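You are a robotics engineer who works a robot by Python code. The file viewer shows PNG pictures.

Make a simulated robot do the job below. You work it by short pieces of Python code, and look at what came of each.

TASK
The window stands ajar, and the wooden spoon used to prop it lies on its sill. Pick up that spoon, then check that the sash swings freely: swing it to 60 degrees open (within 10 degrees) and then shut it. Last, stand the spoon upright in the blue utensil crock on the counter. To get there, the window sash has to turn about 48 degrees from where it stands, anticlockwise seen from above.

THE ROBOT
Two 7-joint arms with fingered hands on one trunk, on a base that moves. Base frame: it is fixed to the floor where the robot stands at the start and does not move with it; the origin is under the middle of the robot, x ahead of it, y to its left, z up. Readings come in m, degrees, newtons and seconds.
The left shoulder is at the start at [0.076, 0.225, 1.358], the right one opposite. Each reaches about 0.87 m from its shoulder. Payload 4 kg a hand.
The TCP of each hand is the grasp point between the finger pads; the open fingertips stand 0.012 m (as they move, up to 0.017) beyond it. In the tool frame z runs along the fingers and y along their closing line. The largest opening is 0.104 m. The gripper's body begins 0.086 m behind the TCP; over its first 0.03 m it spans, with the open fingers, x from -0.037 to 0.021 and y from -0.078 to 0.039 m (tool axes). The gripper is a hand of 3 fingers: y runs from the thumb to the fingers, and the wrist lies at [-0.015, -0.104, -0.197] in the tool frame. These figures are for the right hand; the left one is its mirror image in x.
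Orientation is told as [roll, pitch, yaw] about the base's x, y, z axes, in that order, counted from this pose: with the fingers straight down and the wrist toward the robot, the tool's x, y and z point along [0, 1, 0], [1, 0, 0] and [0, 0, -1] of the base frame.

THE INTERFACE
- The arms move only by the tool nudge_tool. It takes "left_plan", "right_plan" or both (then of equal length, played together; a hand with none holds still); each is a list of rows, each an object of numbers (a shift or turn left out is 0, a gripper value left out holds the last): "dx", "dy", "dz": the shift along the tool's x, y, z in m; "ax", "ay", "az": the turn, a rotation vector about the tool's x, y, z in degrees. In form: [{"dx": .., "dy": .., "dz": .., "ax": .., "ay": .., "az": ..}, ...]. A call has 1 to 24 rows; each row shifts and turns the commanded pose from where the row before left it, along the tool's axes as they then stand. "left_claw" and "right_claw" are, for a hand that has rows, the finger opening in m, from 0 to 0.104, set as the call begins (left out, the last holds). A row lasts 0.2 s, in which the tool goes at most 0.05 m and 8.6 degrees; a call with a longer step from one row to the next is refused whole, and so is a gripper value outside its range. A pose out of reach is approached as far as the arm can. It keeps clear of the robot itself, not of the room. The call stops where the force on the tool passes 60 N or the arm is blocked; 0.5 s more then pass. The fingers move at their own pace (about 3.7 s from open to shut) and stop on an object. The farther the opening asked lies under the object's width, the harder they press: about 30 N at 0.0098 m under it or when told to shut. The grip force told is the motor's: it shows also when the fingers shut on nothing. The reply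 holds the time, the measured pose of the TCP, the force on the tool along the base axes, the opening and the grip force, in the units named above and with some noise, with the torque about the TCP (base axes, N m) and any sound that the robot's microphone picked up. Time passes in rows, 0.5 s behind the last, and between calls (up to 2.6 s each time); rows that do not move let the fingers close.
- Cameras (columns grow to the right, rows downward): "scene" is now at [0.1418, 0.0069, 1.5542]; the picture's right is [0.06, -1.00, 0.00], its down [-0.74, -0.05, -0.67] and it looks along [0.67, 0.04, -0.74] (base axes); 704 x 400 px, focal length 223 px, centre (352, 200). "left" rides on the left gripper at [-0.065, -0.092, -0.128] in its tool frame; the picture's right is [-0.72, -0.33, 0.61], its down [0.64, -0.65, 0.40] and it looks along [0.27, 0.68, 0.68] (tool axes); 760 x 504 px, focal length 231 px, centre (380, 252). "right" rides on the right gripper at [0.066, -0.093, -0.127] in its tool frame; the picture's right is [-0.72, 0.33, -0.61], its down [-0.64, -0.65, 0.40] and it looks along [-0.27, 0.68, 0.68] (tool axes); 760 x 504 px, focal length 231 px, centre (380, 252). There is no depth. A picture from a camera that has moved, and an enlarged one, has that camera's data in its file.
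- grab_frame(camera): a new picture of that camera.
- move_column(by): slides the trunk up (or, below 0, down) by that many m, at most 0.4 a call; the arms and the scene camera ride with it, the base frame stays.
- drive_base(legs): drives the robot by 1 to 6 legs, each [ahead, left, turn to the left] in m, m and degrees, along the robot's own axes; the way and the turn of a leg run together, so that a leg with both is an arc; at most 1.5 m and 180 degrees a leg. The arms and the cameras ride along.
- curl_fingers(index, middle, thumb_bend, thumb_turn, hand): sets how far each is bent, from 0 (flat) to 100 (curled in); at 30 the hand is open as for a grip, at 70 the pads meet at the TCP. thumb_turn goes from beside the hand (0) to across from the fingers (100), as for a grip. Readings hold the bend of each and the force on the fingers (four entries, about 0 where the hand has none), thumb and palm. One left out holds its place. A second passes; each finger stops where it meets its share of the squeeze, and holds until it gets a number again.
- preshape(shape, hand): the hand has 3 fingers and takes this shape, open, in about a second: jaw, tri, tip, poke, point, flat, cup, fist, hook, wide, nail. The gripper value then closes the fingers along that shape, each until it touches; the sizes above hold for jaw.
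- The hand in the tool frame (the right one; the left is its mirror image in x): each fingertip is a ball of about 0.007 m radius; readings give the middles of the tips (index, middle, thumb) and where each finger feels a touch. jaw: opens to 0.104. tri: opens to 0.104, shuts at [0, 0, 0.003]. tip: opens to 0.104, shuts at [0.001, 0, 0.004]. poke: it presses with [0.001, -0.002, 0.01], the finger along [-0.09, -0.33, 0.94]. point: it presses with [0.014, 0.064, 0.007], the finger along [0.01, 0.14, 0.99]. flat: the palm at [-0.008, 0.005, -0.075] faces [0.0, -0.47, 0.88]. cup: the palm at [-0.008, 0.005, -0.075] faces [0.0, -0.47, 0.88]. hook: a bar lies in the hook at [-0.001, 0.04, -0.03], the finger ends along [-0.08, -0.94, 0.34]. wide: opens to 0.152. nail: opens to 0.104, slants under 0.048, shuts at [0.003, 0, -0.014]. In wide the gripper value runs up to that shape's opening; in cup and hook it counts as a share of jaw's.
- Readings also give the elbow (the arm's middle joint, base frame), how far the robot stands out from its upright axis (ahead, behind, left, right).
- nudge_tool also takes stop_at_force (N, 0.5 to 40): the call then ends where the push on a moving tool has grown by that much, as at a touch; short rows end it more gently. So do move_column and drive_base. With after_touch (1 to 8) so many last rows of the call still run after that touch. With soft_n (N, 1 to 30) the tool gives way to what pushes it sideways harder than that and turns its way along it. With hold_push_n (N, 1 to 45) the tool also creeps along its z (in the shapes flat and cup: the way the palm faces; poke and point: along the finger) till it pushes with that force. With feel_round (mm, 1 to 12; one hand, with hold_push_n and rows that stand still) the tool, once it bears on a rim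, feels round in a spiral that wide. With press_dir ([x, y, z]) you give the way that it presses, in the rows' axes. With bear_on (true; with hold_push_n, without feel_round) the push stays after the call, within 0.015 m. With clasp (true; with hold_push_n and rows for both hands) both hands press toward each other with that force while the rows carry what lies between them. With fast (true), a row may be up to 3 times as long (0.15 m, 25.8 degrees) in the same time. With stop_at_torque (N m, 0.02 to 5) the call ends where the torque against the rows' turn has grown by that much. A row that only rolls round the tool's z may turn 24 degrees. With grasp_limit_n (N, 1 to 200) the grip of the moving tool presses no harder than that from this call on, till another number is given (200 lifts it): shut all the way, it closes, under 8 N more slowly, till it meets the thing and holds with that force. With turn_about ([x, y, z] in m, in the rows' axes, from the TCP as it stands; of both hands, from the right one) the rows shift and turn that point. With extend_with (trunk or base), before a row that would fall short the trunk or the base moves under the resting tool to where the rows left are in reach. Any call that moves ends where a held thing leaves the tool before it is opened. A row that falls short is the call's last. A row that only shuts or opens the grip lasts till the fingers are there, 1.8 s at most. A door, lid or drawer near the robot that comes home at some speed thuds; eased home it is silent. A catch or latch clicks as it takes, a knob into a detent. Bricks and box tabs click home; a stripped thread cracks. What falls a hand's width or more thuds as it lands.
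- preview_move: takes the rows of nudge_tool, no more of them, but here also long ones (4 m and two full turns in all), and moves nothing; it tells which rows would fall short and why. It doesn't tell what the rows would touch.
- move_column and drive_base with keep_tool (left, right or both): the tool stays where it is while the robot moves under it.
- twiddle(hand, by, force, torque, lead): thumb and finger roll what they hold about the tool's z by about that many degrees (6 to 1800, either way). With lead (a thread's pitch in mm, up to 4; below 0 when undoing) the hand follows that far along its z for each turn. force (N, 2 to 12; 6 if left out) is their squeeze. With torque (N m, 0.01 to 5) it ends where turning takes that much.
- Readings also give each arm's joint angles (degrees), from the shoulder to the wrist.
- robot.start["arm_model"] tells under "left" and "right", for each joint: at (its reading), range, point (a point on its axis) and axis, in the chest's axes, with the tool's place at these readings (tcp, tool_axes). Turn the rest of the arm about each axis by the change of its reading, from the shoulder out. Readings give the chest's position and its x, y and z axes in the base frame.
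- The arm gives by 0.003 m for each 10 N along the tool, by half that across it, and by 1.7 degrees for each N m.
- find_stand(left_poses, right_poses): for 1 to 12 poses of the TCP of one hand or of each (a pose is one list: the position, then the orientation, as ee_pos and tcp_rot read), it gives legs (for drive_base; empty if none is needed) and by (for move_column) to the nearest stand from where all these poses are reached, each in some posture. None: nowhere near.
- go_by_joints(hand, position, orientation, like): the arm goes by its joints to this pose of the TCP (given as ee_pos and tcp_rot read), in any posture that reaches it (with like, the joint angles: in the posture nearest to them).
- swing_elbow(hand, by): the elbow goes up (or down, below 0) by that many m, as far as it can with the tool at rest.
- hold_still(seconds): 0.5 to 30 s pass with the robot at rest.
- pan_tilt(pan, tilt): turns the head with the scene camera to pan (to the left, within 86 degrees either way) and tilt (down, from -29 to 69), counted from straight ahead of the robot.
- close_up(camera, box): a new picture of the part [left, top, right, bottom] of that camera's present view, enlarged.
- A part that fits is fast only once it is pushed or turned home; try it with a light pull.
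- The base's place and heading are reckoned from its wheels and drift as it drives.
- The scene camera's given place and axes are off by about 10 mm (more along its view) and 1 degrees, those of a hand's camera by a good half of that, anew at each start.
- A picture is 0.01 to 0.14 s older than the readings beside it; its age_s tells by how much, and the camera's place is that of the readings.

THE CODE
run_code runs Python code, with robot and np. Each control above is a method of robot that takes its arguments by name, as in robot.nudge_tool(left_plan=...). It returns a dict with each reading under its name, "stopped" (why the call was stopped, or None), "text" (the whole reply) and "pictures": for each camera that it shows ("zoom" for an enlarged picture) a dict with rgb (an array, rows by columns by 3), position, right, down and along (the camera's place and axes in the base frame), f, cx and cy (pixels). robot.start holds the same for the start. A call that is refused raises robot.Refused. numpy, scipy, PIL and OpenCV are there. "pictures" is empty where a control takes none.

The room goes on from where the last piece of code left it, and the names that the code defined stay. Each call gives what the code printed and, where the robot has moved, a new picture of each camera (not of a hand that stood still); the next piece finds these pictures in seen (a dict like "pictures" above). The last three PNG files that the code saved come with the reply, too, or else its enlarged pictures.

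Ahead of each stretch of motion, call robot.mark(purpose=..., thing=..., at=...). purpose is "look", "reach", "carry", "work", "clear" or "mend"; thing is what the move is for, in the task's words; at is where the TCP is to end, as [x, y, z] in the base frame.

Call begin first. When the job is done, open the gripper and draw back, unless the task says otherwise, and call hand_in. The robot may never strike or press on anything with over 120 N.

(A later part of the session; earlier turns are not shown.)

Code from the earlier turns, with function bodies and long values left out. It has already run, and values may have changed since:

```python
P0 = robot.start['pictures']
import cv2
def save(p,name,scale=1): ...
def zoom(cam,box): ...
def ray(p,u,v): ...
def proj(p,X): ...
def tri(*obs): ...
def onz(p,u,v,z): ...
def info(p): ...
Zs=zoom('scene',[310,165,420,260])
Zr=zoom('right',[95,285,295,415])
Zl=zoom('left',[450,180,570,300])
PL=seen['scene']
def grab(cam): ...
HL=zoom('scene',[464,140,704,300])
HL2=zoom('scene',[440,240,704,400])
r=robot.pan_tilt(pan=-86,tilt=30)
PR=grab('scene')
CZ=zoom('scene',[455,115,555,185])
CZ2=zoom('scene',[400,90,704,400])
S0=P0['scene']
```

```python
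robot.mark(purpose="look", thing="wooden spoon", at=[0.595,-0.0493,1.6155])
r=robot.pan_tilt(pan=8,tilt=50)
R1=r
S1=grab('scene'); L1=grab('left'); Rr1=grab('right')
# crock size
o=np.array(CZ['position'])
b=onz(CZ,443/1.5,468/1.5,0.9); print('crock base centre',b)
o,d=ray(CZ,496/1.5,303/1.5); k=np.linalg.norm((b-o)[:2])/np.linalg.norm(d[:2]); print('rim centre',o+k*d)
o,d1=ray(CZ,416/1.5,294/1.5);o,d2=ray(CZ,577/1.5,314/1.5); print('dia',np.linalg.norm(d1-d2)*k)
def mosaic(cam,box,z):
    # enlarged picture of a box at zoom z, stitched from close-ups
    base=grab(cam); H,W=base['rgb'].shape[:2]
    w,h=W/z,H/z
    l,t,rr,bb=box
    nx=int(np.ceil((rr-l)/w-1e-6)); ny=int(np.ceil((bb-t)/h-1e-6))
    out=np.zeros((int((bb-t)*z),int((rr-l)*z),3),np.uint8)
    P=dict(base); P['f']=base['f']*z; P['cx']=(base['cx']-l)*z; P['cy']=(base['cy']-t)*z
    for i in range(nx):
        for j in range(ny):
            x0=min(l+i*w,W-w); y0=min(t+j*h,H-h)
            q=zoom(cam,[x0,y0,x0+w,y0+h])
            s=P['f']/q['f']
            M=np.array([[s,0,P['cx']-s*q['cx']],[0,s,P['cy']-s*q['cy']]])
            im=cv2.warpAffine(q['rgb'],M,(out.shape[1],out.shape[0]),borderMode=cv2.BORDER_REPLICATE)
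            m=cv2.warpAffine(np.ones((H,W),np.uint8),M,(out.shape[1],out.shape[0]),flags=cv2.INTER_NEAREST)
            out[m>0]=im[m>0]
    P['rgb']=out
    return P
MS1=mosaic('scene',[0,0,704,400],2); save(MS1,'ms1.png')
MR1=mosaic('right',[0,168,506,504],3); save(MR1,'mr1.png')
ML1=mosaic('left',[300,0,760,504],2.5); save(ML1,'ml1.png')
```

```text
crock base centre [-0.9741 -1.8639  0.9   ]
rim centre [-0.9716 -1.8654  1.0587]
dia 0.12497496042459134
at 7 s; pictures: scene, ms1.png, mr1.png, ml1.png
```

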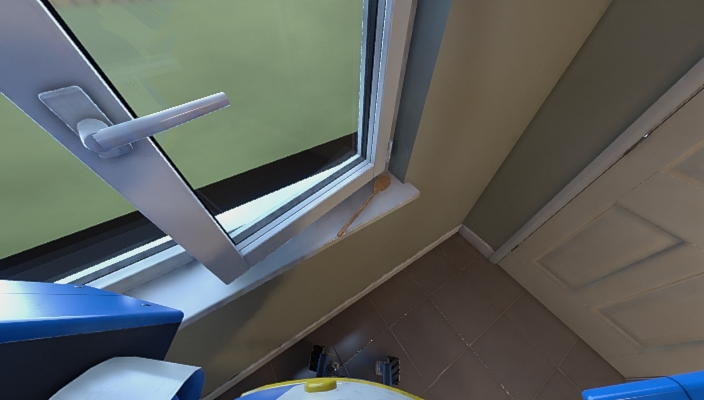

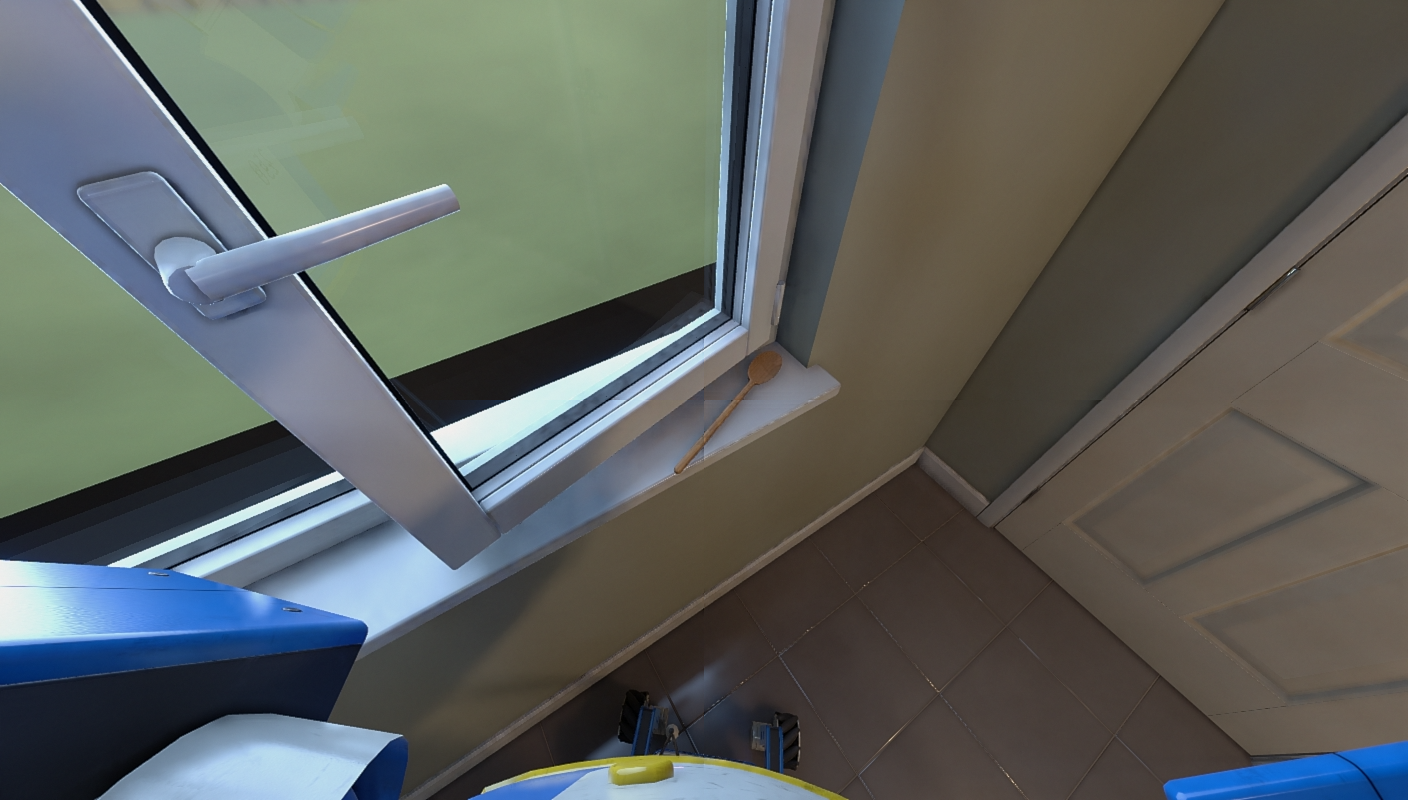

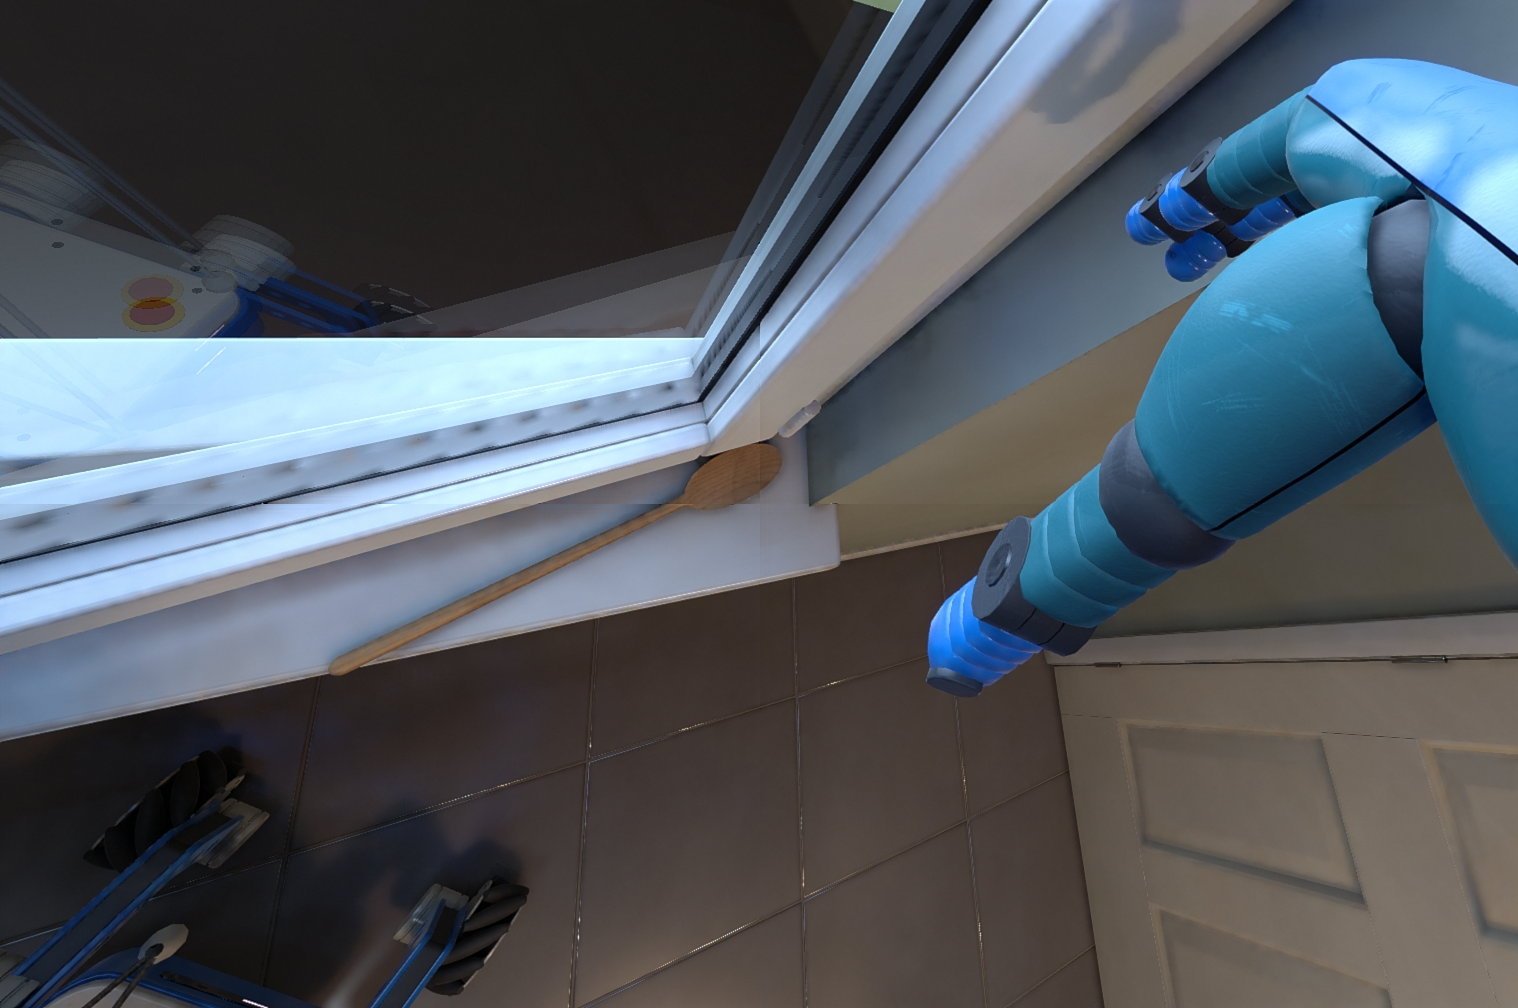

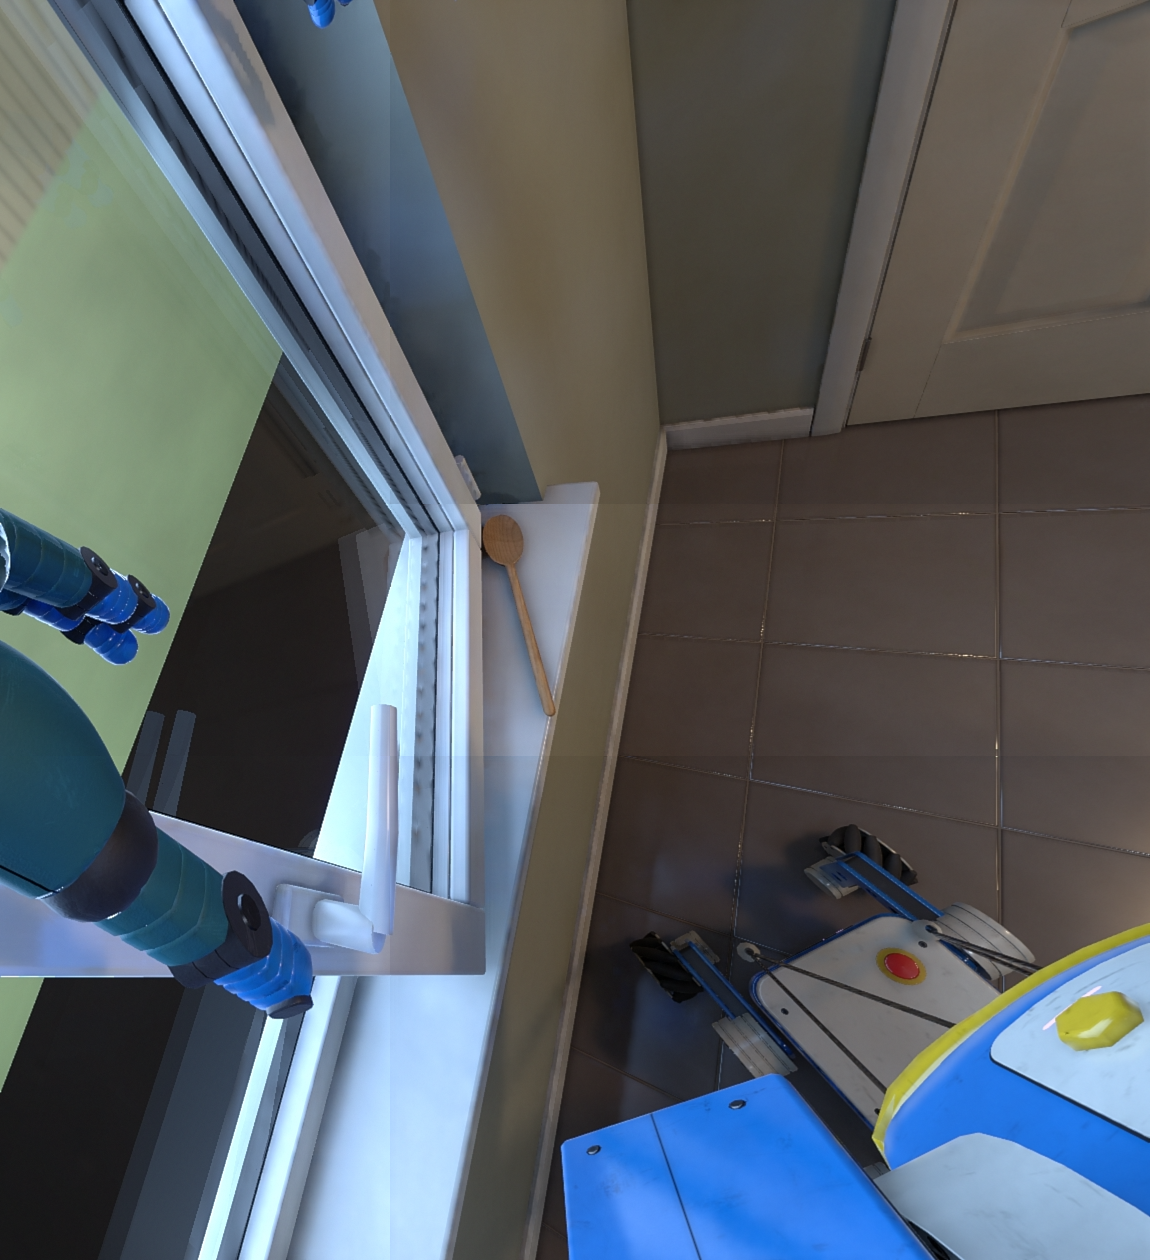

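```python
from scipy.optimize import least_squares
from scipy.spatial.transform import Rotation as Rot
for nm,P,pts in [('r',MR1,[(288,853),(587,762),(798,695),(803,900),(966,821),(578,1006)]),('l',ML1,[(774,520),(762,642),(750,779),(998,513),(998,659),(1000,827)]),('s',MS1,[(922,541),(857,593),(779,654),(685,727),(1008,626),(938,693),(858,775)])]:
    for p in pts: print(nm,p,onz(P,*p,0))
def Rtool(rpy):
    B=np.array([[0,1,0],[1,0,0],[0,0,-1.]]).T
    return Rot.from_euler('xyz',rpy,degrees=True).as_matrix()@B
def rpy_of(R):
    B=np.array([[0,1,0],[1,0,0],[0,0,-1.]]).T
    return Rot.from_matrix(R@B.T).as_euler('xyz',degrees=True)
def tips(r,h):
    R=Rtool(r[h+'_tcp_rot']); return np.array(r[h+'_ee_pos'])+np.array(r[h+'_fingertips'])@R.T
for X in tips(R1,'right'): print(proj(MR1,X),proj(ML1,X))
for X in tips(R1,'left'): print(proj(ML1,X))
```

```text
r (288, 853) [0.2198 0.0723 0.    ]
r (587, 762) [ 0.4288 -0.1843  0.    ]
r (798, 695) [ 0.6445 -0.4414  0.    ]
r (803, 900) [ 0.3862 -0.6533  0.    ]
r (966, 821) [ 0.5943 -0.9065  0.    ]
r (578, 1006) [ 0.1821 -0.3991  0.    ]
l (774, 520) [ 0.9036 -0.6632  0.    ]
l (762, 642) [ 0.6859 -0.4126  0.    ]
l (750, 779) [ 0.4678 -0.165   0.    ]
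l (998, 513) [ 0.6481 -0.8782  0.    ]
l (998, 659) [ 0.4326 -0.6269  0.    ]
l (1000, 827) [ 0.2163 -0.378   0.    ]
s (922, 541) [ 0.877  -0.6743  0.    ]
s (857, 593) [ 0.6625 -0.4291  0.    ]
s (779, 654) [ 0.4462 -0.1774  0.    ]
s (685, 727) [0.2275 0.0787 0.    ]
s (1008, 626) [ 0.6265 -0.8977  0.    ]
s (938, 693) [ 0.4094 -0.6417  0.    ]
s (858, 775) [ 0.1894 -0.3948  0.    ]
[1183.3036  222.4333] [339.7156  -0.5041]
[1223.3047  261.0165] [364.804  -27.6845]
[1032.9319  635.8921] [481.6147 -40.3804]
[171.851  612.9263]
[140.191  643.2329]
[304.0617 968.0124]
at 7 s; pictures: none, as the robot has not moved
```

```python
CAMI={'s':0,'r':1,'l':2}
def corr(P,c,x=None):
    x=CAL if x is None else x
    i=CAMI[c]; d=x[6*i:6*i+3]; w=x[6*i+3:6*i+6]
    Rm=np.array([P['right'],P['down'],P['along']]).T
    Q=dict(P); Q['position']=np.array(P['position'])+Rm@d
    Rn=Rm@Rot.from_rotvec(w).as_matrix()
    Q['right'],Q['down'],Q['along']=Rn[:,0],Rn[:,1],Rn[:,2]
    return Q
OBS={ # name: list of (cam, pic, u, v, sigma px)
 'hend':[('s',Zs,193,342,2),('r',Zr,65,409,2),('l',Zl,423,440,2)],
 'neck':[('s',Zs,340,145,3),('r',Zr,509,196,3),('l',Zl,357,194,3)],
 'btip':[('s',Zs,385,78,4),('r',Zr,628,136,4),('l',Zl,337,109,4)],
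 'sillc':[('s',Zs,522,137,3),('r',Zr,703,277,3),('l',Zl,503,54,3)],
 'sillw':[('s',Zs,452,108,1.5),('r',Zr,665,203,1.5),('l',Zl,411,85,1.5),('s',MS1,807,368,1)],
 'ear':[('s',Zs,474,99,2),('r',Zr,699,201,2),('l',Zl,418,60,2)],
 'sashin':[('s',Zs,324,38,3),('r',Zr,540,123,3),('l',Zl,287,133,3)],
 'sashjb':[('s',Zs,325,89,2),('r',Zr,527,140,2),('l',Zl,308,166,2)],
 'hingeb':[('s',Zs,378,21,4),('r',Zr,633,110,4),('l',Zl,300,79,4)],
 'glassc':[('s',Zs,290,14,2),('r',Zr,527,71,2),('l',Zl,237,139,2)],
 'freeb':[('s',MS1,455,569,1),('l',ML1,484,974,1)],
 'freejb':[('s',MS1,500,536,1.5),('l',ML1,484,910,1.5)],
 'glassf':[('s',MS1,471,490,1.5),('l',ML1,432,893,1.5)],
 'levend':[('s',MS1,452,197,2),('l',ML1,383,706,1.5)],
 'levst':[('s',MS1,200,285,3),('l',ML1,377,929,3),('s',HL,477/1.5,295/1.5,4)],
 'roseTR':[('s',MS1,155,173,2),('l',ML1,279,885,2),('s',HL,579/1.5,143/1.5,2)],
 'roseTL':[('s',MS1,78,190,2),('s',HL,468/1.5,120/1.5,2)],
 'roseBL':[('s',MS1,214,319,2),('s',HL,368/1.5,300/1.5,2)],
 'tA':[('r',MR1,288,853,1.5),('s',MS1,685,727,2)],
 'tB':[('r',MR1,587,762,1.5),('s',MS1,779,654,1),('l',ML1,750,779,1.2)],
 'tC':[('r',MR1,798,695,1.5),('s',MS1,857,593,1),('l',ML1,762,642,1.2)],
 'tD':[('r',MR1,803,900,1.5),('s',MS1,938,693,1),('l',ML1,998,659,1.2)],
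 'tE':[('r',MR1,966,821,1.5),('s',MS1,1008,626,1),('l',ML1,998,513,1.2)],
 'tF':[('r',MR1,578,1006,3),('s',MS1,858,775,1),('l',ML1,1000,827,1.2)],
 'tG':[('s',MS1,922,541,1),('l',ML1,774,520,1.2)],
}
tr=tips(R1,'right'); tl=tips(R1,'left')
KNOWN=[('r',MR1,1145,224,3,tr[0]),('r',MR1,1185,262,3,tr[1]),('r',MR1,962,662,10,tr[2]),('l',ML1,320,15,2,tr[0]),('l',ML1,153,617,3,tl[0]),('l',ML1,121,648,3,tl[1]),('l',ML1,283,990,10,tl[2])]
VERT={'sillw':[('s',MS1,905,0,1),('l',ML1,376,0,1),('r',MR1,1190,295,2)],'freeb':[('s',MS1,0,183,1.5),('l',ML1,0,977,1.5)]}
def BA(verbose=True):
    names=list(OBS)
    x0=np.concatenate([np.zeros(18)]+[tri(*[(o[1],o[2],o[3]) for o in OBS[n]])[0] for n in names])
    def res(x,rep=False):
        out=[]; cache={}
        def C(P,c):
            if id(P) not in cache: cache[id(P)]=corr(P,c,x)
            return cache[id(P)]
        X={n:x[18+3*i:21+3*i] for i,n in enumerate(names)}
        for n in names:
            e=[]
            for c,P,u,v,s in OBS[n]:
                d=proj(C(P,c),X[n])-[u,v]; out+=list(d/s); e.append(np.round(d,1))
            if n[0]=='t' and len(n)==2: out.append(X[n][2]/0.002)
            if rep: print(n,X[n],*e)
        for c,P,u,v,s,Y in KNOWN:
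            d=proj(C(P,c),Y)-[u,v]; out+=list(d/s)
            if rep: print('known',c,np.round(d,1))
        for n,l in VERT.items():
            for c,P,u,v,s in l:
                a=proj(C(P,c),X[n]); b=proj(C(P,c),X[n]+[0,0,0.05]); t=(b-a)/np.linalg.norm(b-a)
                d=t[0]*(v-a[1])-t[1]*(u-a[0]); out.append(d/s)
                if rep: print('vert',n,c,round(d,1))
        out.append((X['freeb'][2]-X['sashjb'][2])/0.001); out.append((X['freejb'][2]-X['sashjb'][2])/0.001)
        out.append((X['sillw'][2]-X['ear'][2])/0.002)
        sg=np.array([.007,.007,.012]+[.012]*3+([.004,.004,.007]+[.007]*3)*2)
        out+=list(x[:18]/sg)
        return np.array(out)
    s=least_squares(res,x0,x_scale=0.01,loss='soft_l1')
    if verbose: res(s.x,True)
    print('cost',s.cost); print(s.x[:18].reshape(3,6))
    return s.x[:18],{n:s.x[18+3*i:21+3*i] for i,n in enumerate(names)}
CAL,XP=BA()
```

```text
hend [0.4702 0.0905 0.9826] [-1.3 -1. ] [0.7 0.3] [0.7 1. ]
neck [ 0.6589 -0.0095  0.98  ] [1.7 0.1] [-0.8 -0.5] [-0.4 -0. ]
btip [ 0.7316 -0.0484  0.9882] [3.2 0.3] [-0.4  1.3] [-4.   0.5]
sillc [ 0.6817 -0.161   0.9733] [1.2 0.5] [-0.6  0.2] [-1.1 -0.3]
sillw [ 0.7106 -0.1034  0.9756] [-0.   0.3] [0.2 0. ] [-0.1 -0.3] [-0.1  0.4]
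ear [ 0.7252 -0.1235  0.9749] [ 0.1 -1.2] [-1.  -0.5] [ 1.1 -0.3]
sashin [0.6849 0.0077 1.0712] [0.8 0.7] [-0.7 -0.2] [-0.6 -0.8]
sashjb [0.6851 0.0058 1.0176] [ 0.1 -0. ] [-0.1  1.1] [-1.3 -0.4]
hingeb [ 0.7295 -0.0346  1.053 ] [-0.3  0.1] [-0.  -0.2] [ 0.3 -0.3]
glassc [0.7053 0.0356 1.0773] [-0.3  0. ] [ 0.  -0.2] [ 0.4 -0.2]
freeb [0.2849 0.3204 1.0176] [-0.4  0.6] [-0.  -0.4]
freejb [0.3308 0.284  1.0177] [ 1.1 -0.3] [-0.4  1. ]
glassf [0.3554 0.3065 1.0835] [ 0.8 -0.8] [-0.   1.1]
levend [0.3791 0.1945 1.4173] [-0.1  0.1] [ 0.  -0.1]
levst [0.2813 0.2656 1.4181] [ 0.7 -1.2] [0.4 0.6] [-0.9 -0.1]
roseTR [0.3162 0.2902 1.4513] [-0.4 -0. ] [ 0.2 -1. ] [-0.3  0.2]
roseTL [0.2961 0.3061 1.4515] [0.  0.3] [ 0.1 -0.3]
roseBL [0.296  0.3056 1.3815] [-0.1 -0.7] [-0.3  0.6]
tA [0.2377 0.0648 0.    ] [-0.1 -0.1] [0.5 0.2]
tB [ 0.449  -0.1924  0.0003] [ 1.2 -0.2] [0.  1.1] [-0.6  0.6]
tC [ 0.6653 -0.4467 -0.0001] [-0.4  0.1] [-0.4 -0.1] [ 0.3 -0.6]
tD [ 0.4087 -0.6584  0.    ] [-0.7 -0.6] [0.8 0.1] [-0.1  0.1]
tE [ 0.6209 -0.9146  0.0003] [ 1.5 -1.2] [-0.8  0.4] [0.6 0.3]
tF [ 0.1953 -0.4058 -0.0004] [-5.   6.5] [ 0.2 -1.3] [ 0.1 -0.3]
tG [ 0.8788 -0.6991 -0.    ] [ 0.2 -0.4] [0.1 0.4]
known r [-1.  -1.5]
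known r [1.3 0.3]
known r [-0.8 -9.5]
known l [ 2.  -5.1]
known l [0.8 2.8]
known l [1.1 2.4]
known l [ 1.1 -9.7]
vert sillw s -0.1
vert sillw l 1.0
vert sillw r -2.6
vert freeb s 0.2
vert freeb l -0.3
cost 23.1836405684124
[[-0.0026  0.0061  0.0061  0.006   0.0175  0.0063]
 [ 0.0118  0.0016  0.0055  0.0093  0.0002 -0.0002]
 [ 0.0023 -0.0011  0.0012  0.0067  0.0196  0.0023]]
at 7 s; pictures: none, as the robot has not moved
```

```python
AM=robot.start['arm_model']
def fk(h,q,full=False):
    m=AM[h]; R=np.eye(3); t=np.zeros(3); pts=[]; axs=[]
    for i in range(7):
        a=np.array(m['axis'][i]); a=a/np.linalg.norm(a); p=np.array(m['point'][i])
        pts.append(R@p+t); axs.append(R@a)
        Ri=cv2.Rodrigues(a*np.radians(q[i]-m['at'][i]))[0]
        t=t+R@(p-Ri@p); R=R@Ri
    T=np.array(m['tool_axes']).T
    out=(R@np.array(m['tcp'])+t, R@T)
    return out+(np.array(pts),np.array(axs)) if full else out
def ik(h,p,R,q0,it=60,w=0.0):
    q=np.array(q0,float); rg=np.array(AM[h]['range'])
    for k in range(it):
        pp,RR,pts,axs=fk(h,q,True)
        e=np.concatenate([p-pp,0.3*cv2.Rodrigues(R@RR.T)[0].ravel()])
        J=np.vstack([np.cross(axs,pp-pts).T,0.3*axs.T])
        Jp=J.T@np.linalg.inv(J@J.T+1e-4*np.eye(6))
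        dq=np.degrees(Jp@e)
        if w and k<it//2:
            u=(q-rg.mean(1))/(0.5*(rg[:,1]-rg[:,0]))
            dq+=(np.eye(7)-Jp@J)@(-w*u**5)
        elif np.linalg.norm(e)<2e-4: break
        dq*=min(1,15/max(1e-9,np.abs(dq).max()))
        q=np.clip(q+dq,rg[:,0]+1,rg[:,1]-1)
    return q,np.linalg.norm(e)
def Rz(a): return Rot.from_euler('z',a,degrees=True).as_matrix()
def hv(a): return np.array([np.cos(np.radians(a)),np.sin(np.radians(a)),0])
def chest(r): return np.array(r['chest position']),np.array(r['chest axes']).T
def pose(r,h): return np.array(r[h+'_ee_pos']),Rtool(r[h+'_tcp_rot'])
def rows_of(p0,R0,poses):
    rows=[]
    for p,R in poses:
        d=R0.T@(p-p0); a=Rot.from_matrix(R0.T@R).as_rotvec(degrees=True)
        rows.append(dict(zip(['dx','dy','dz','ax','ay','az'],[float(v) for v in np.r_[d,a]]))); p0,R0=p,R
    return rows
def slerp(R0,R1,s): return R0@Rot.from_rotvec(s*Rot.from_matrix(R0.T@R1).as_rotvec()).as_matrix()
def ease(n,ramp=3):
    w=np.array([min(1,(i+0.7)/ramp,(n-i-0.3)/ramp) for i in range(n)]); return np.cumsum(w)/w.sum()
def bez(P,s):
    P=[np.array(p,float) for p in P]
    while len(P)>1: P=[(1-s)*a+s*b for a,b in zip(P[:-1],P[1:])]
    return P[0]
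def path(P,R0,R1,n,ramp=3): return [(bez(P,s),slerp(R0,R1,s)) for s in ease(n,ramp)]
def stepmax(rows): return max(np.linalg.norm([r['dx'],r['dy'],r['dz']]) for r in rows),max(np.linalg.norm([r['ax'],r['ay'],r['az']]) for r in rows)
def show(r,h=None):
    print('stopped:',r['stopped'],'t',r['time_s'])
    for k,v in r.items():
        if k in('text','pictures','stopped','time_s'): continue
        if h and k.startswith('left' if h=='right' else 'right'): continue
        print(' ',k,v)
ud=XP['neck']-XP['hend']; ud[2]=0; ud/=np.linalg.norm(ud); yaw=np.degrees(np.arctan2(ud[1],ud[0]))+90
G=XP['hend']+0.145*ud; print(G,yaw)
Rg=Rtool([0,-12,yaw]); print(Rg)
pre=G+np.array([0,0,0.085])-0.03*hv(yaw)
p0,R0=pose(R1,'right')
ps=path([p0,p0+[-0.04,0,-0.15],pre+[-0.005,-0.015,0.15],pre],R0,Rg,16)
rows=rows_of(p0,R0,ps); print(stepmax(rows))
cp,cR=chest(R1); q=R1['right_joint angles']
mN=hv(231.9)
for p,R in ps:
    q,e=ik('right',cR.T@(p-cp),cR.T@R,q,w=3)
    pts=fk('right',q,True)[2]@cR.T+cp
    print(p,'sash dist',round((p-XP['sashjb'])@mN,3),np.round(q),round(e,4),'elbow',pts[3],'wrist',pts[5])
print(robot.preview_move(right_plan=rows)['text'])
```

```text
[0.5983 0.0226 0.9826] 62.0684352551221
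[[-0.8835  0.4582  0.0974]
 [ 0.4684  0.8642  0.1837]
 [ 0.      0.2079 -0.9781]]
(np.float64(0.044653943029270095), np.float64(4.709253945551514))
[ 0.5929 -0.0498  1.6073] sash dist 0.101 [ 123.   38.  -55.   54.   78. -105.   41.] 0.0 elbow [ 0.3367 -0.2502  1.5875] wrist [ 0.4881 -0.0672  1.8042]
[ 0.5884 -0.0495  1.5873] sash dist 0.103 [ 123.   43.  -62.   63.   86. -100.   44.] 0.0 elbow [ 0.3308 -0.2778  1.5882] wrist [ 0.483  -0.0727  1.7833]
[ 0.5826 -0.0484  1.5538] sash dist 0.106 [121.  49. -66.  74.  91. -93.  46.] 0.0 elbow [ 0.3274 -0.3101  1.5796] wrist [ 0.4767 -0.0807  1.7482]
[ 0.5779 -0.0464  1.5142] sash dist 0.107 [117.  54. -68.  84.  93. -87.  47.] 0.0 elbow [ 0.3261 -0.3377  1.5652] wrist [ 0.4723 -0.0889  1.7069]
[ 0.5747 -0.0437  1.4727] sash dist 0.107 [113.  57. -68.  92.  92. -80.  47.] 0.0 elbow [ 0.3267 -0.3595  1.5474] wrist [ 0.4702 -0.0963  1.6635]
[ 0.573  -0.0404  1.4298] sash dist 0.106 [108.  59. -69.  99.  90. -74.  47.] 0.0 elbow [ 0.3288 -0.3766  1.5271] wrist [ 0.4704 -0.1029  1.6186]
[ 0.5724 -0.0366  1.3858] sash dist 0.103 [103.  61. -69. 104.  87. -68.  46.] 0.0 elbow [ 0.332  -0.3899  1.5046] wrist [ 0.4726 -0.1089  1.5726]
[ 0.5727 -0.0325  1.3414] sash dist 0.099 [ 97.  61. -70. 108.  83. -62.  44.] 0.0 elbow [ 0.336  -0.3996  1.4804] wrist [ 0.4766 -0.1142  1.5262]
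[ 0.5738 -0.0281  1.297 ] sash dist 0.095 [ 92.  61. -70. 110.  79. -57.  41.] 0.0 elbow [ 0.3402 -0.4063  1.4545] wrist [ 0.482  -0.1189  1.4797]
[ 0.5755 -0.0235  1.2531] sash dist 0.091 [ 86.  60. -71. 110.  76. -51.  37.] 0.0 elbow [ 0.3442 -0.4101  1.4272] wrist [ 0.4888 -0.1231  1.4337]
[ 0.5775 -0.019   1.2101] sash dist 0.086 [ 81.  58. -72. 110.  73. -46.  32.] 0.0 elbow [ 0.3473 -0.4113  1.3992] wrist [ 0.4966 -0.1268  1.3887]
[ 0.5796 -0.0145  1.1686] sash dist 0.081 [ 76.  56. -73. 108.  71. -41.  26.] 0.0 elbow [ 0.3495 -0.4101  1.3715] wrist [ 0.5053 -0.1301  1.3452]
[ 0.5816 -0.0103  1.129 ] sash dist 0.077 [ 71.  54. -73. 104.  72. -36.  17.] 0.0 elbow [ 0.3506 -0.4065  1.3452] wrist [ 0.5144 -0.1331  1.3036]
[ 0.5832 -0.0067  1.0955] sash dist 0.073 [ 68.  52. -74. 101.  75. -33.   7.] 0.0 elbow [ 0.3509 -0.4015  1.3226] wrist [ 0.5229 -0.1355  1.2683]
[ 0.584  -0.0047  1.0756] sash dist 0.071 [ 65.  50. -73.  98.  78. -32.  -0.] 0.0 elbow [ 0.3501 -0.3977  1.3066] wrist [ 0.5283 -0.1369  1.2473]
[ 0.5843 -0.0039  1.0676] sash dist 0.07 [ 63.  49. -72.  97.  79. -32.  -4.] 0.0 elbow [ 0.3487 -0.3961  1.2969] wrist [ 0.5305 -0.1375  1.2389]
every row is in reach
right fingertips at the last pose, as now bent (base frame): [[0.605, 0.048, 1.078], [0.62, 0.041, 1.077], [0.556, -0.056, 1.055]]
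at 7 s; pictures: scene
```

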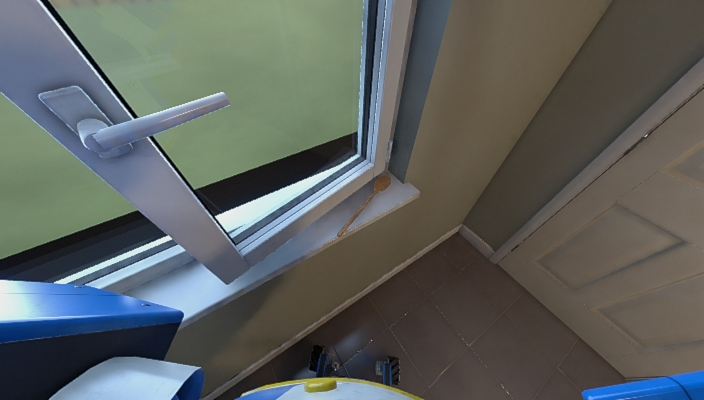

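```python
G=XP['hend']+0.14*ud
Rg=Rtool([0,-10,yaw])
pre=G+np.array([0,0,0.07])-0.028*hv(yaw)
ps=path([p0,p0+[-0.04,0,-0.15],pre+[-0.005,-0.015,0.15],pre],R0,Rg,16)
rows=rows_of(p0,R0,ps); print(stepmax(rows))
robot.mark(purpose="reach", thing="wooden spoon", at=[float(v) for v in G])
r=robot.nudge_tool(right_plan=rows,right_claw=0.026)
R2=r; show(r,'right'); print(pre)
CMD={'right':ps[-1]}
```

```text
(np.float64(0.04635024995036357), np.float64(4.68577670675801))
stopped: None t 11.2
  right_ee_pos [0.5803, -0.0023, 1.0551]
  right_tcp_rot [-0.1, -9.9, 62.0]
  right_ft_force [-0.7, -0.2, -0.1]
  right_moment [0.01, -0.03, 0.02]
  right_width 0.0255
  right_grasp_force 0.0
  right_shape jaw
  right_bend [60.0, 60.0, 60.0, 100.0]
  right_finger forces [0.0, 0.1, 0.0, 0.0, 0.0, 0.1]
  right_fingertips [[0.006, 0.0195, 0.0036], [-0.0108, 0.0196, 0.0049], [0.0004, -0.0208, 0.0022]]
  right_joint angles [52.8, 43.6, -57.8, 97.2, 71.2, -43.9, -5.6]
  right_elbow [0.3323, -0.3882, 1.2393]
  right joints allow a turn about the tool's z of [170.0, -160.0]
  trunk travel left (down, up) [-0.772, 0.168]
  robot x, y, heading [0.0022, 0.0003, -0.2]
  stands out [0.622, 0.327, 0.511, 0.459]
  chest position [0.0026, 0.0007, 1.3552]
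  chest axes [[1.0, 0.0, -0.0019], [0.0, 1.0, -0.0005], [0.0019, 0.0005, 1.0]]
  head pan, tilt [8.0, 50.0]
[0.5808 0.0002 1.0526]
at 11 s; pictures: scene, right
```

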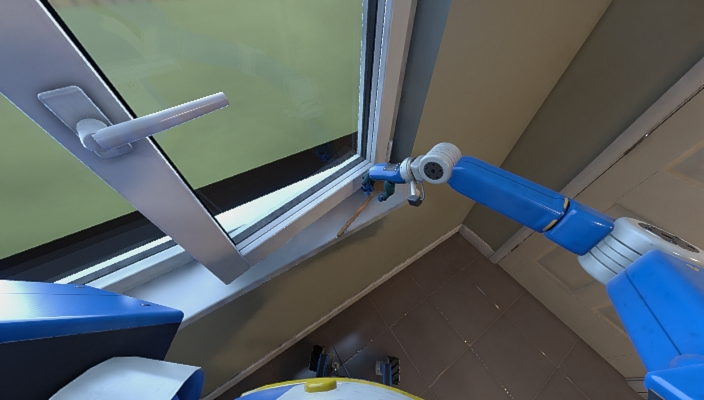

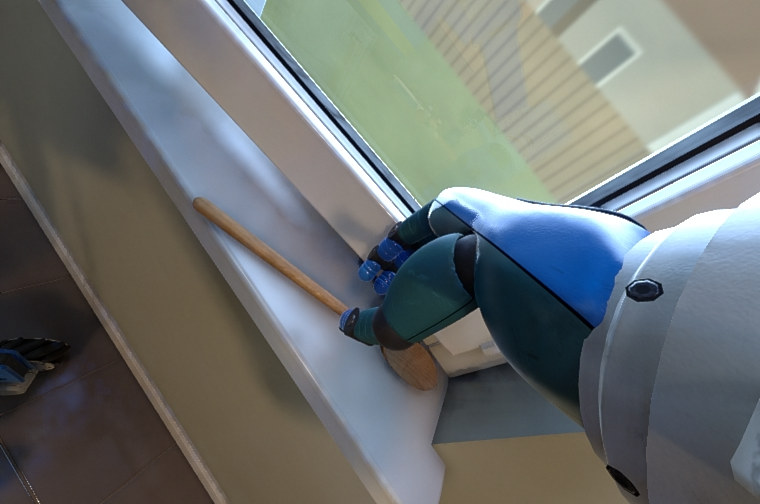

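```python
Zs2=zoom('scene',[325,160,442.33,226.67]); save(Zs2,'zs2.png',2)
Zl2=zoom('left',[455,170,581.67,254]); save(Zl2,'zl2.png',2)
MR2=mosaic('right',[170,168,676,504],3); save(MR2,'mr2.png')
t2=tips(R2,'right')
for X in t2: print(2*proj(corr(Zs2,'s'),X),2*proj(corr(Zl2,'l'),X),proj(corr(MR2,'r'),X))
for n in ['hend','btip','sillw','ear','sashjb','hingeb']: print(n,proj(corr(MR2,'r'),XP[n]))
```

```text
[515.8919 383.0212] [641.3951 771.3708] [584.5606 331.9101]
[550.4749 345.3507] [625.7818 718.4251] [629.2847 372.7611]
[665.1236 454.9816] [820.7392 712.8397] [537.4924 482.4121]
hend [ 62.5571 121.8899]
btip [794.8876 654.2599]
sillw [774.1543 858.1634]
ear [816.8949 929.9386]
sashjb [740.467  473.3345]
hingeb [931.5828 569.9992]
at 11 s; pictures: zs2.png, zl2.png, mr2.png
```

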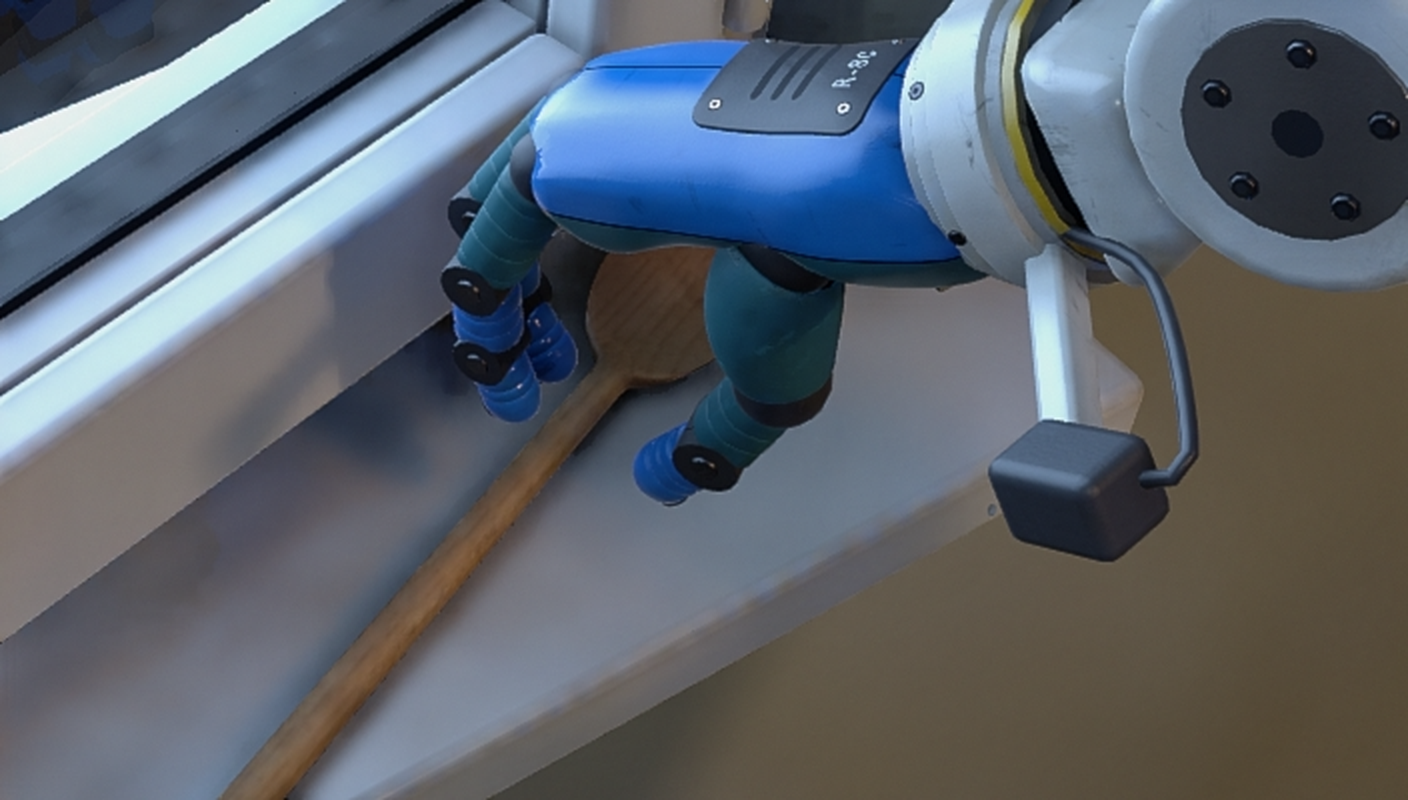

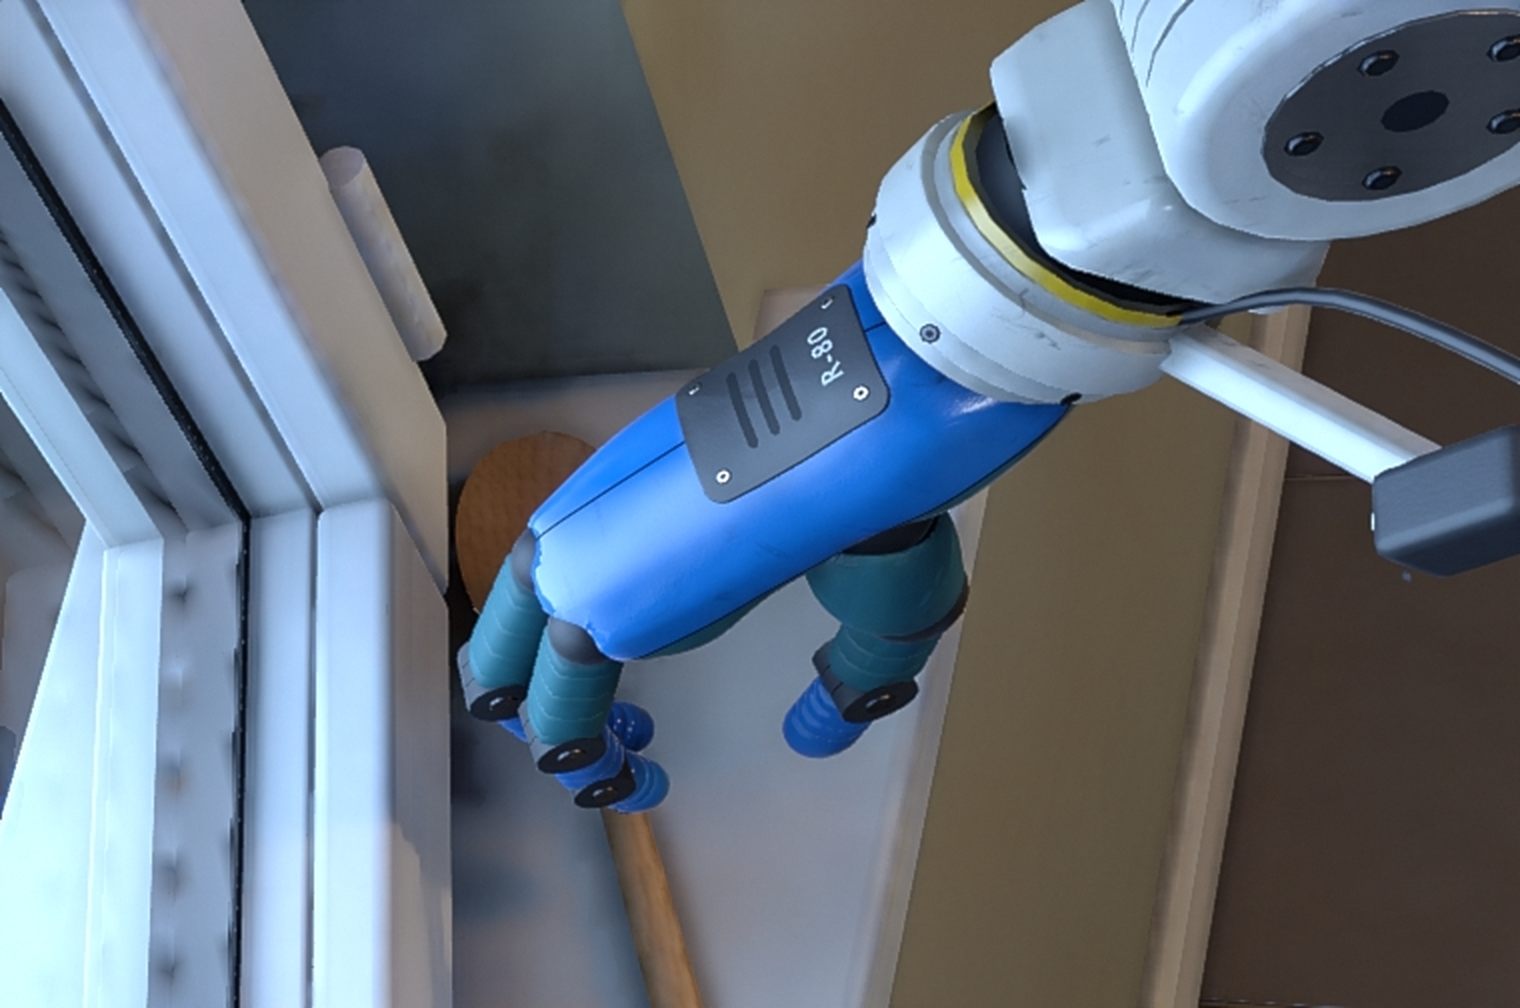

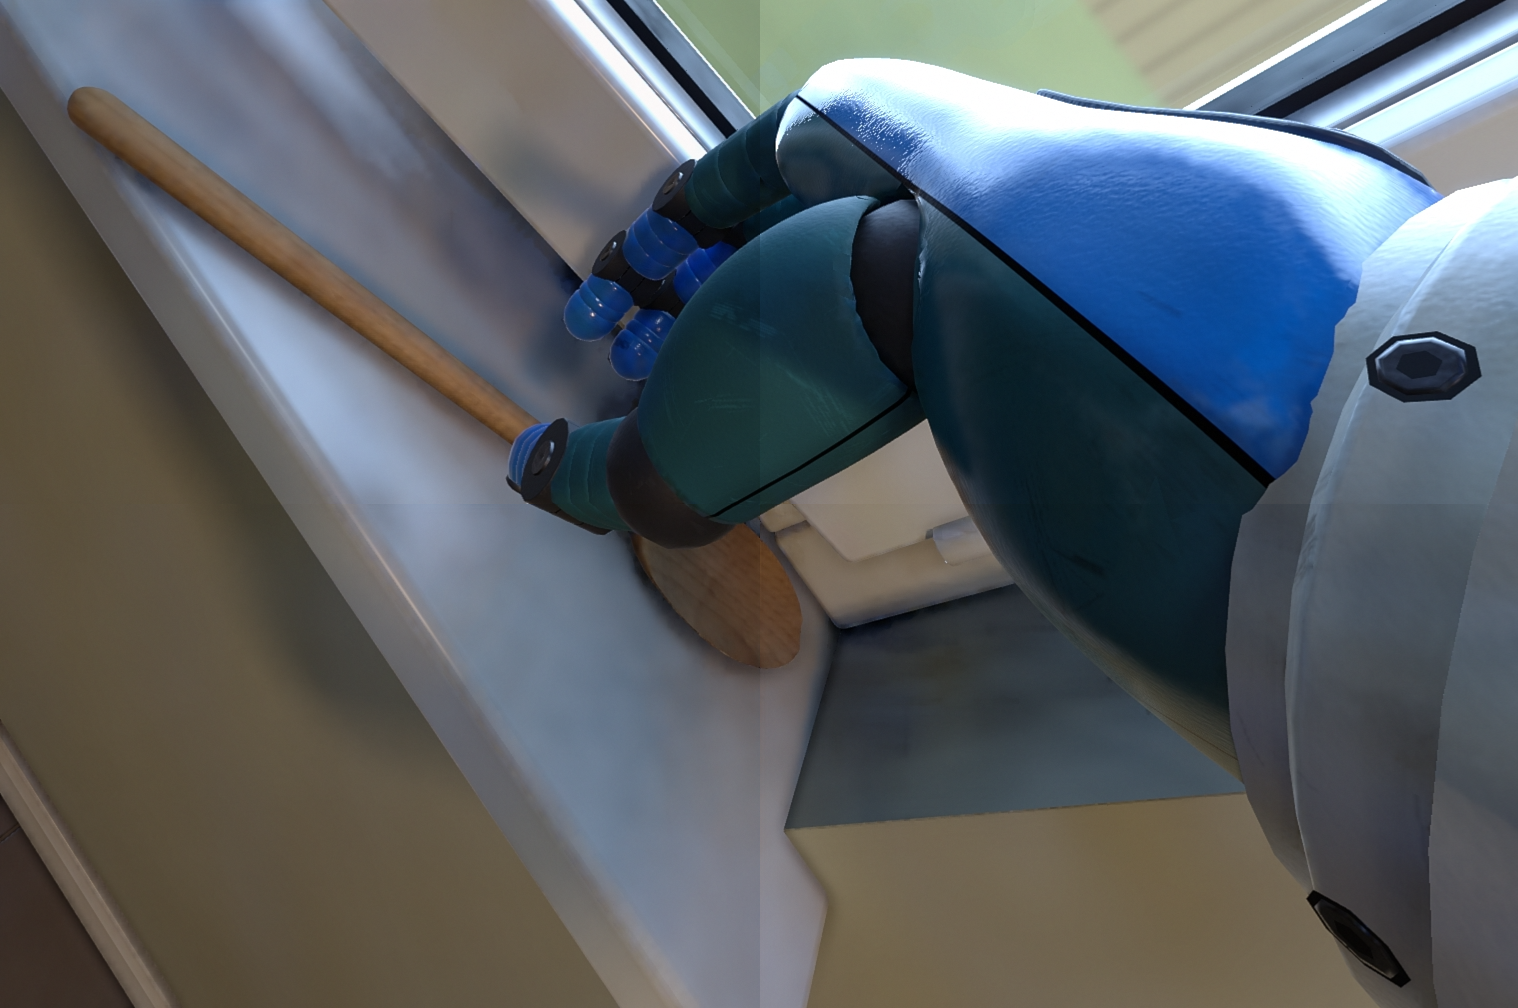

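```python
KNOWN+= [('s',Zs2,255,196.5,1.5,t2[0]),('s',Zs2,276,178.5,1.5,t2[1]),('s',Zs2,331,234,2.5,t2[2]),
         ('l',Zl2,321,391.5,1.5,t2[0]),('l',Zl2,314,363.5,1.5,t2[1]),('l',Zl2,407.5,362.5,2.5,t2[2]),
         ('r',MR2,588,316,3,t2[0]),('r',MR2,634,356,3,t2[1]),('r',MR2,537,463,8,t2[2])]
OBS['hend'].append(('r',MR2,90,108,4)); OBS['btip'].append(('r',MR2,785,662,12)); OBS['sillw'].append(('r',MR2,785,829,3)); OBS['ear'].append(('r',MR2,827,897,4)); OBS['hingeb'].append(('r',MR2,940,547,6))
CAL,XP=BA()
cs,cl,cr=corr(Zs2,'s'),corr(Zl2,'l'),corr(MR2,'r')
p2,Rr2=pose(R2,'right')
def T(X): return Rr2.T@(X-p2)
for nm,ob in [('idx PIP side',[(cs,236,145),(cl,286,377),(cr,674,182)]),('idx DIP side',[(cs,238,180),(cl,302,396),(cr,608,250)]),('mid PIP side',[(cs,235,107),(cl,251,351)]),('thumb IP',[(cs,352,233),(cl,440,351),(cr,543,458)]),('cam',[(cs,497,236),(cl,688,277)])]:
    X,e=tri(*ob); print(nm,T(X),e)
```

```text
hend [0.469  0.0903 0.9895] [-2.  -1.1] [ 3.2 -0.4] [0.4 1.7] [-3.7 -1.6]
neck [ 0.6562 -0.0094  0.9877] [ 1.2 -0. ] [-0.6 -0.4] [-0.3  0.2]
btip [ 0.7317 -0.0499  0.9887] [4.3 3.6] [1.8 1.2] [-2.5  1.7] [  7.8 -19.5]
sillc [ 0.6788 -0.16    0.9811] [0.9 0.4] [-0.7 -0.2] [-0.5 -0.4]
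sillw [ 0.7072 -0.1026  0.9842] [-0.3 -0.2] [-0.1  0.1] [ 0.3 -0.5] [-0.1  0.2] [-0.7  1. ]
ear [ 0.7217 -0.1222  0.9837] [-0.6 -1.9] [-1.8 -0.8] [ 1.  -0.4] [-0.3  1.5]
sashin [0.6815 0.0079 1.0787] [0.3 0.5] [-0.3 -0.1] [-0.4 -0.6]
sashjb [0.6823 0.0059 1.0246] [-0.3  0.1] [0.4 1.1] [-1.1 -0.1]
hingeb [ 0.7257 -0.0344  1.0616] [-0.3 -0.8] [0.4 0.1] [ 0.7 -1.1] [-1.4 -0.8]
glassc [0.7018 0.0356 1.0846] [-0.9 -0.1] [0.4 0.1] [0.5 0. ]
freeb [0.2842 0.3184 1.0246] [-0.9  0.9] [0.1 0.8]
freejb [0.3305 0.2819 1.0247] [ 1.2 -0.5] [-0.3  1.2]
glassf [0.3548 0.3043 1.0898] [ 0.9 -0.9] [-0.1  1.4]
levend [0.3776 0.1934 1.4214] [-0.1  0.1] [ 0.  -0.1]
levst [0.2806 0.2642 1.4219] [ 0.8 -1.1] [-0.   1.4] [-0.2  0.3]
roseTR [0.3151 0.2884 1.455 ] [-0.5  0. ] [-0.2 -0.4] [0.1 0.7]
roseTL [0.2956 0.305  1.455 ] [0.  0.2] [ 0.1 -0.2]
roseBL [0.2958 0.3048 1.385 ] [-0.1 -0.7] [-0.3  0.6]
tA [ 0.2425  0.0639 -0.0001] [-0.2  0. ] [ 0.7 -0.7]
tB [ 0.4529 -0.1943  0.0002] [0.9 0.3] [0.2 0.9] [-1.1  0.4]
tC [ 0.6694 -0.4495 -0.0002] [-0.8  0.2] [-0.1 -0.2] [ 0.1 -0.7]
tD [ 0.4119 -0.6613  0.    ] [-0.7 -0.6] [0.9 0. ] [-0.1  0.1]
tE [ 0.6246 -0.9182  0.0003] [ 1.  -1.7] [-0.7  0.4] [0.6 0.3]
tF [ 0.1982 -0.408  -0.0004] [-5.   7.4] [ 0.4 -1.4] [-0.  -0.1]
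tG [ 0.883  -0.7023 -0.    ] [ 0.3 -0.3] [-0.   0.4]
known r [ 0.1 -4.8]
known r [ 0.6 -4.5]
known r [ 15.9 -42.2]
known l [ 2.4 -0.6]
known l [1.1 4.8]
known l [1.5 4.1]
known l [-0.1 -9.4]
known s [2. 1.]
known s [-1.8  0.2]
known s [ 0.3 -0.6]
known l [-0.3 -1.8]
known l [-1.1 -0.3]
known l [ 2.8 -2. ]
known r [1.  6.9]
known r [-2.5  6.1]
known r [9.2 0.7]
vert sillw s -0.1
vert sillw l 0.6
vert sillw r -0.4
vert freeb s -0.3
vert freeb l -0.9
cost 39.81419883808416
[[-0.0028  0.0043  0.0038  0.0076  0.0182  0.006 ]
 [ 0.0099  0.0037 -0.0029  0.0125  0.0072  0.0019]
 [ 0.0024 -0.0015  0.0002  0.0083  0.0188  0.0011]]
idx PIP side [ 0.0185  0.0351 -0.0373] [0.0013, 0.001, 0.0003]
idx DIP side [ 0.0161  0.029  -0.0122] [0.0008, 0.0006, 0.0003]
mid PIP side [-0.0003  0.0475 -0.0371] [0.0008, 0.0008]
thumb IP [ 0.0099 -0.031  -0.018 ] [0.001, 0.0007, 0.0003]
cam [ 0.0701 -0.0908 -0.1395] [0.0014, 0.0014]
at 11 s; pictures: none, as the robot has not moved
```

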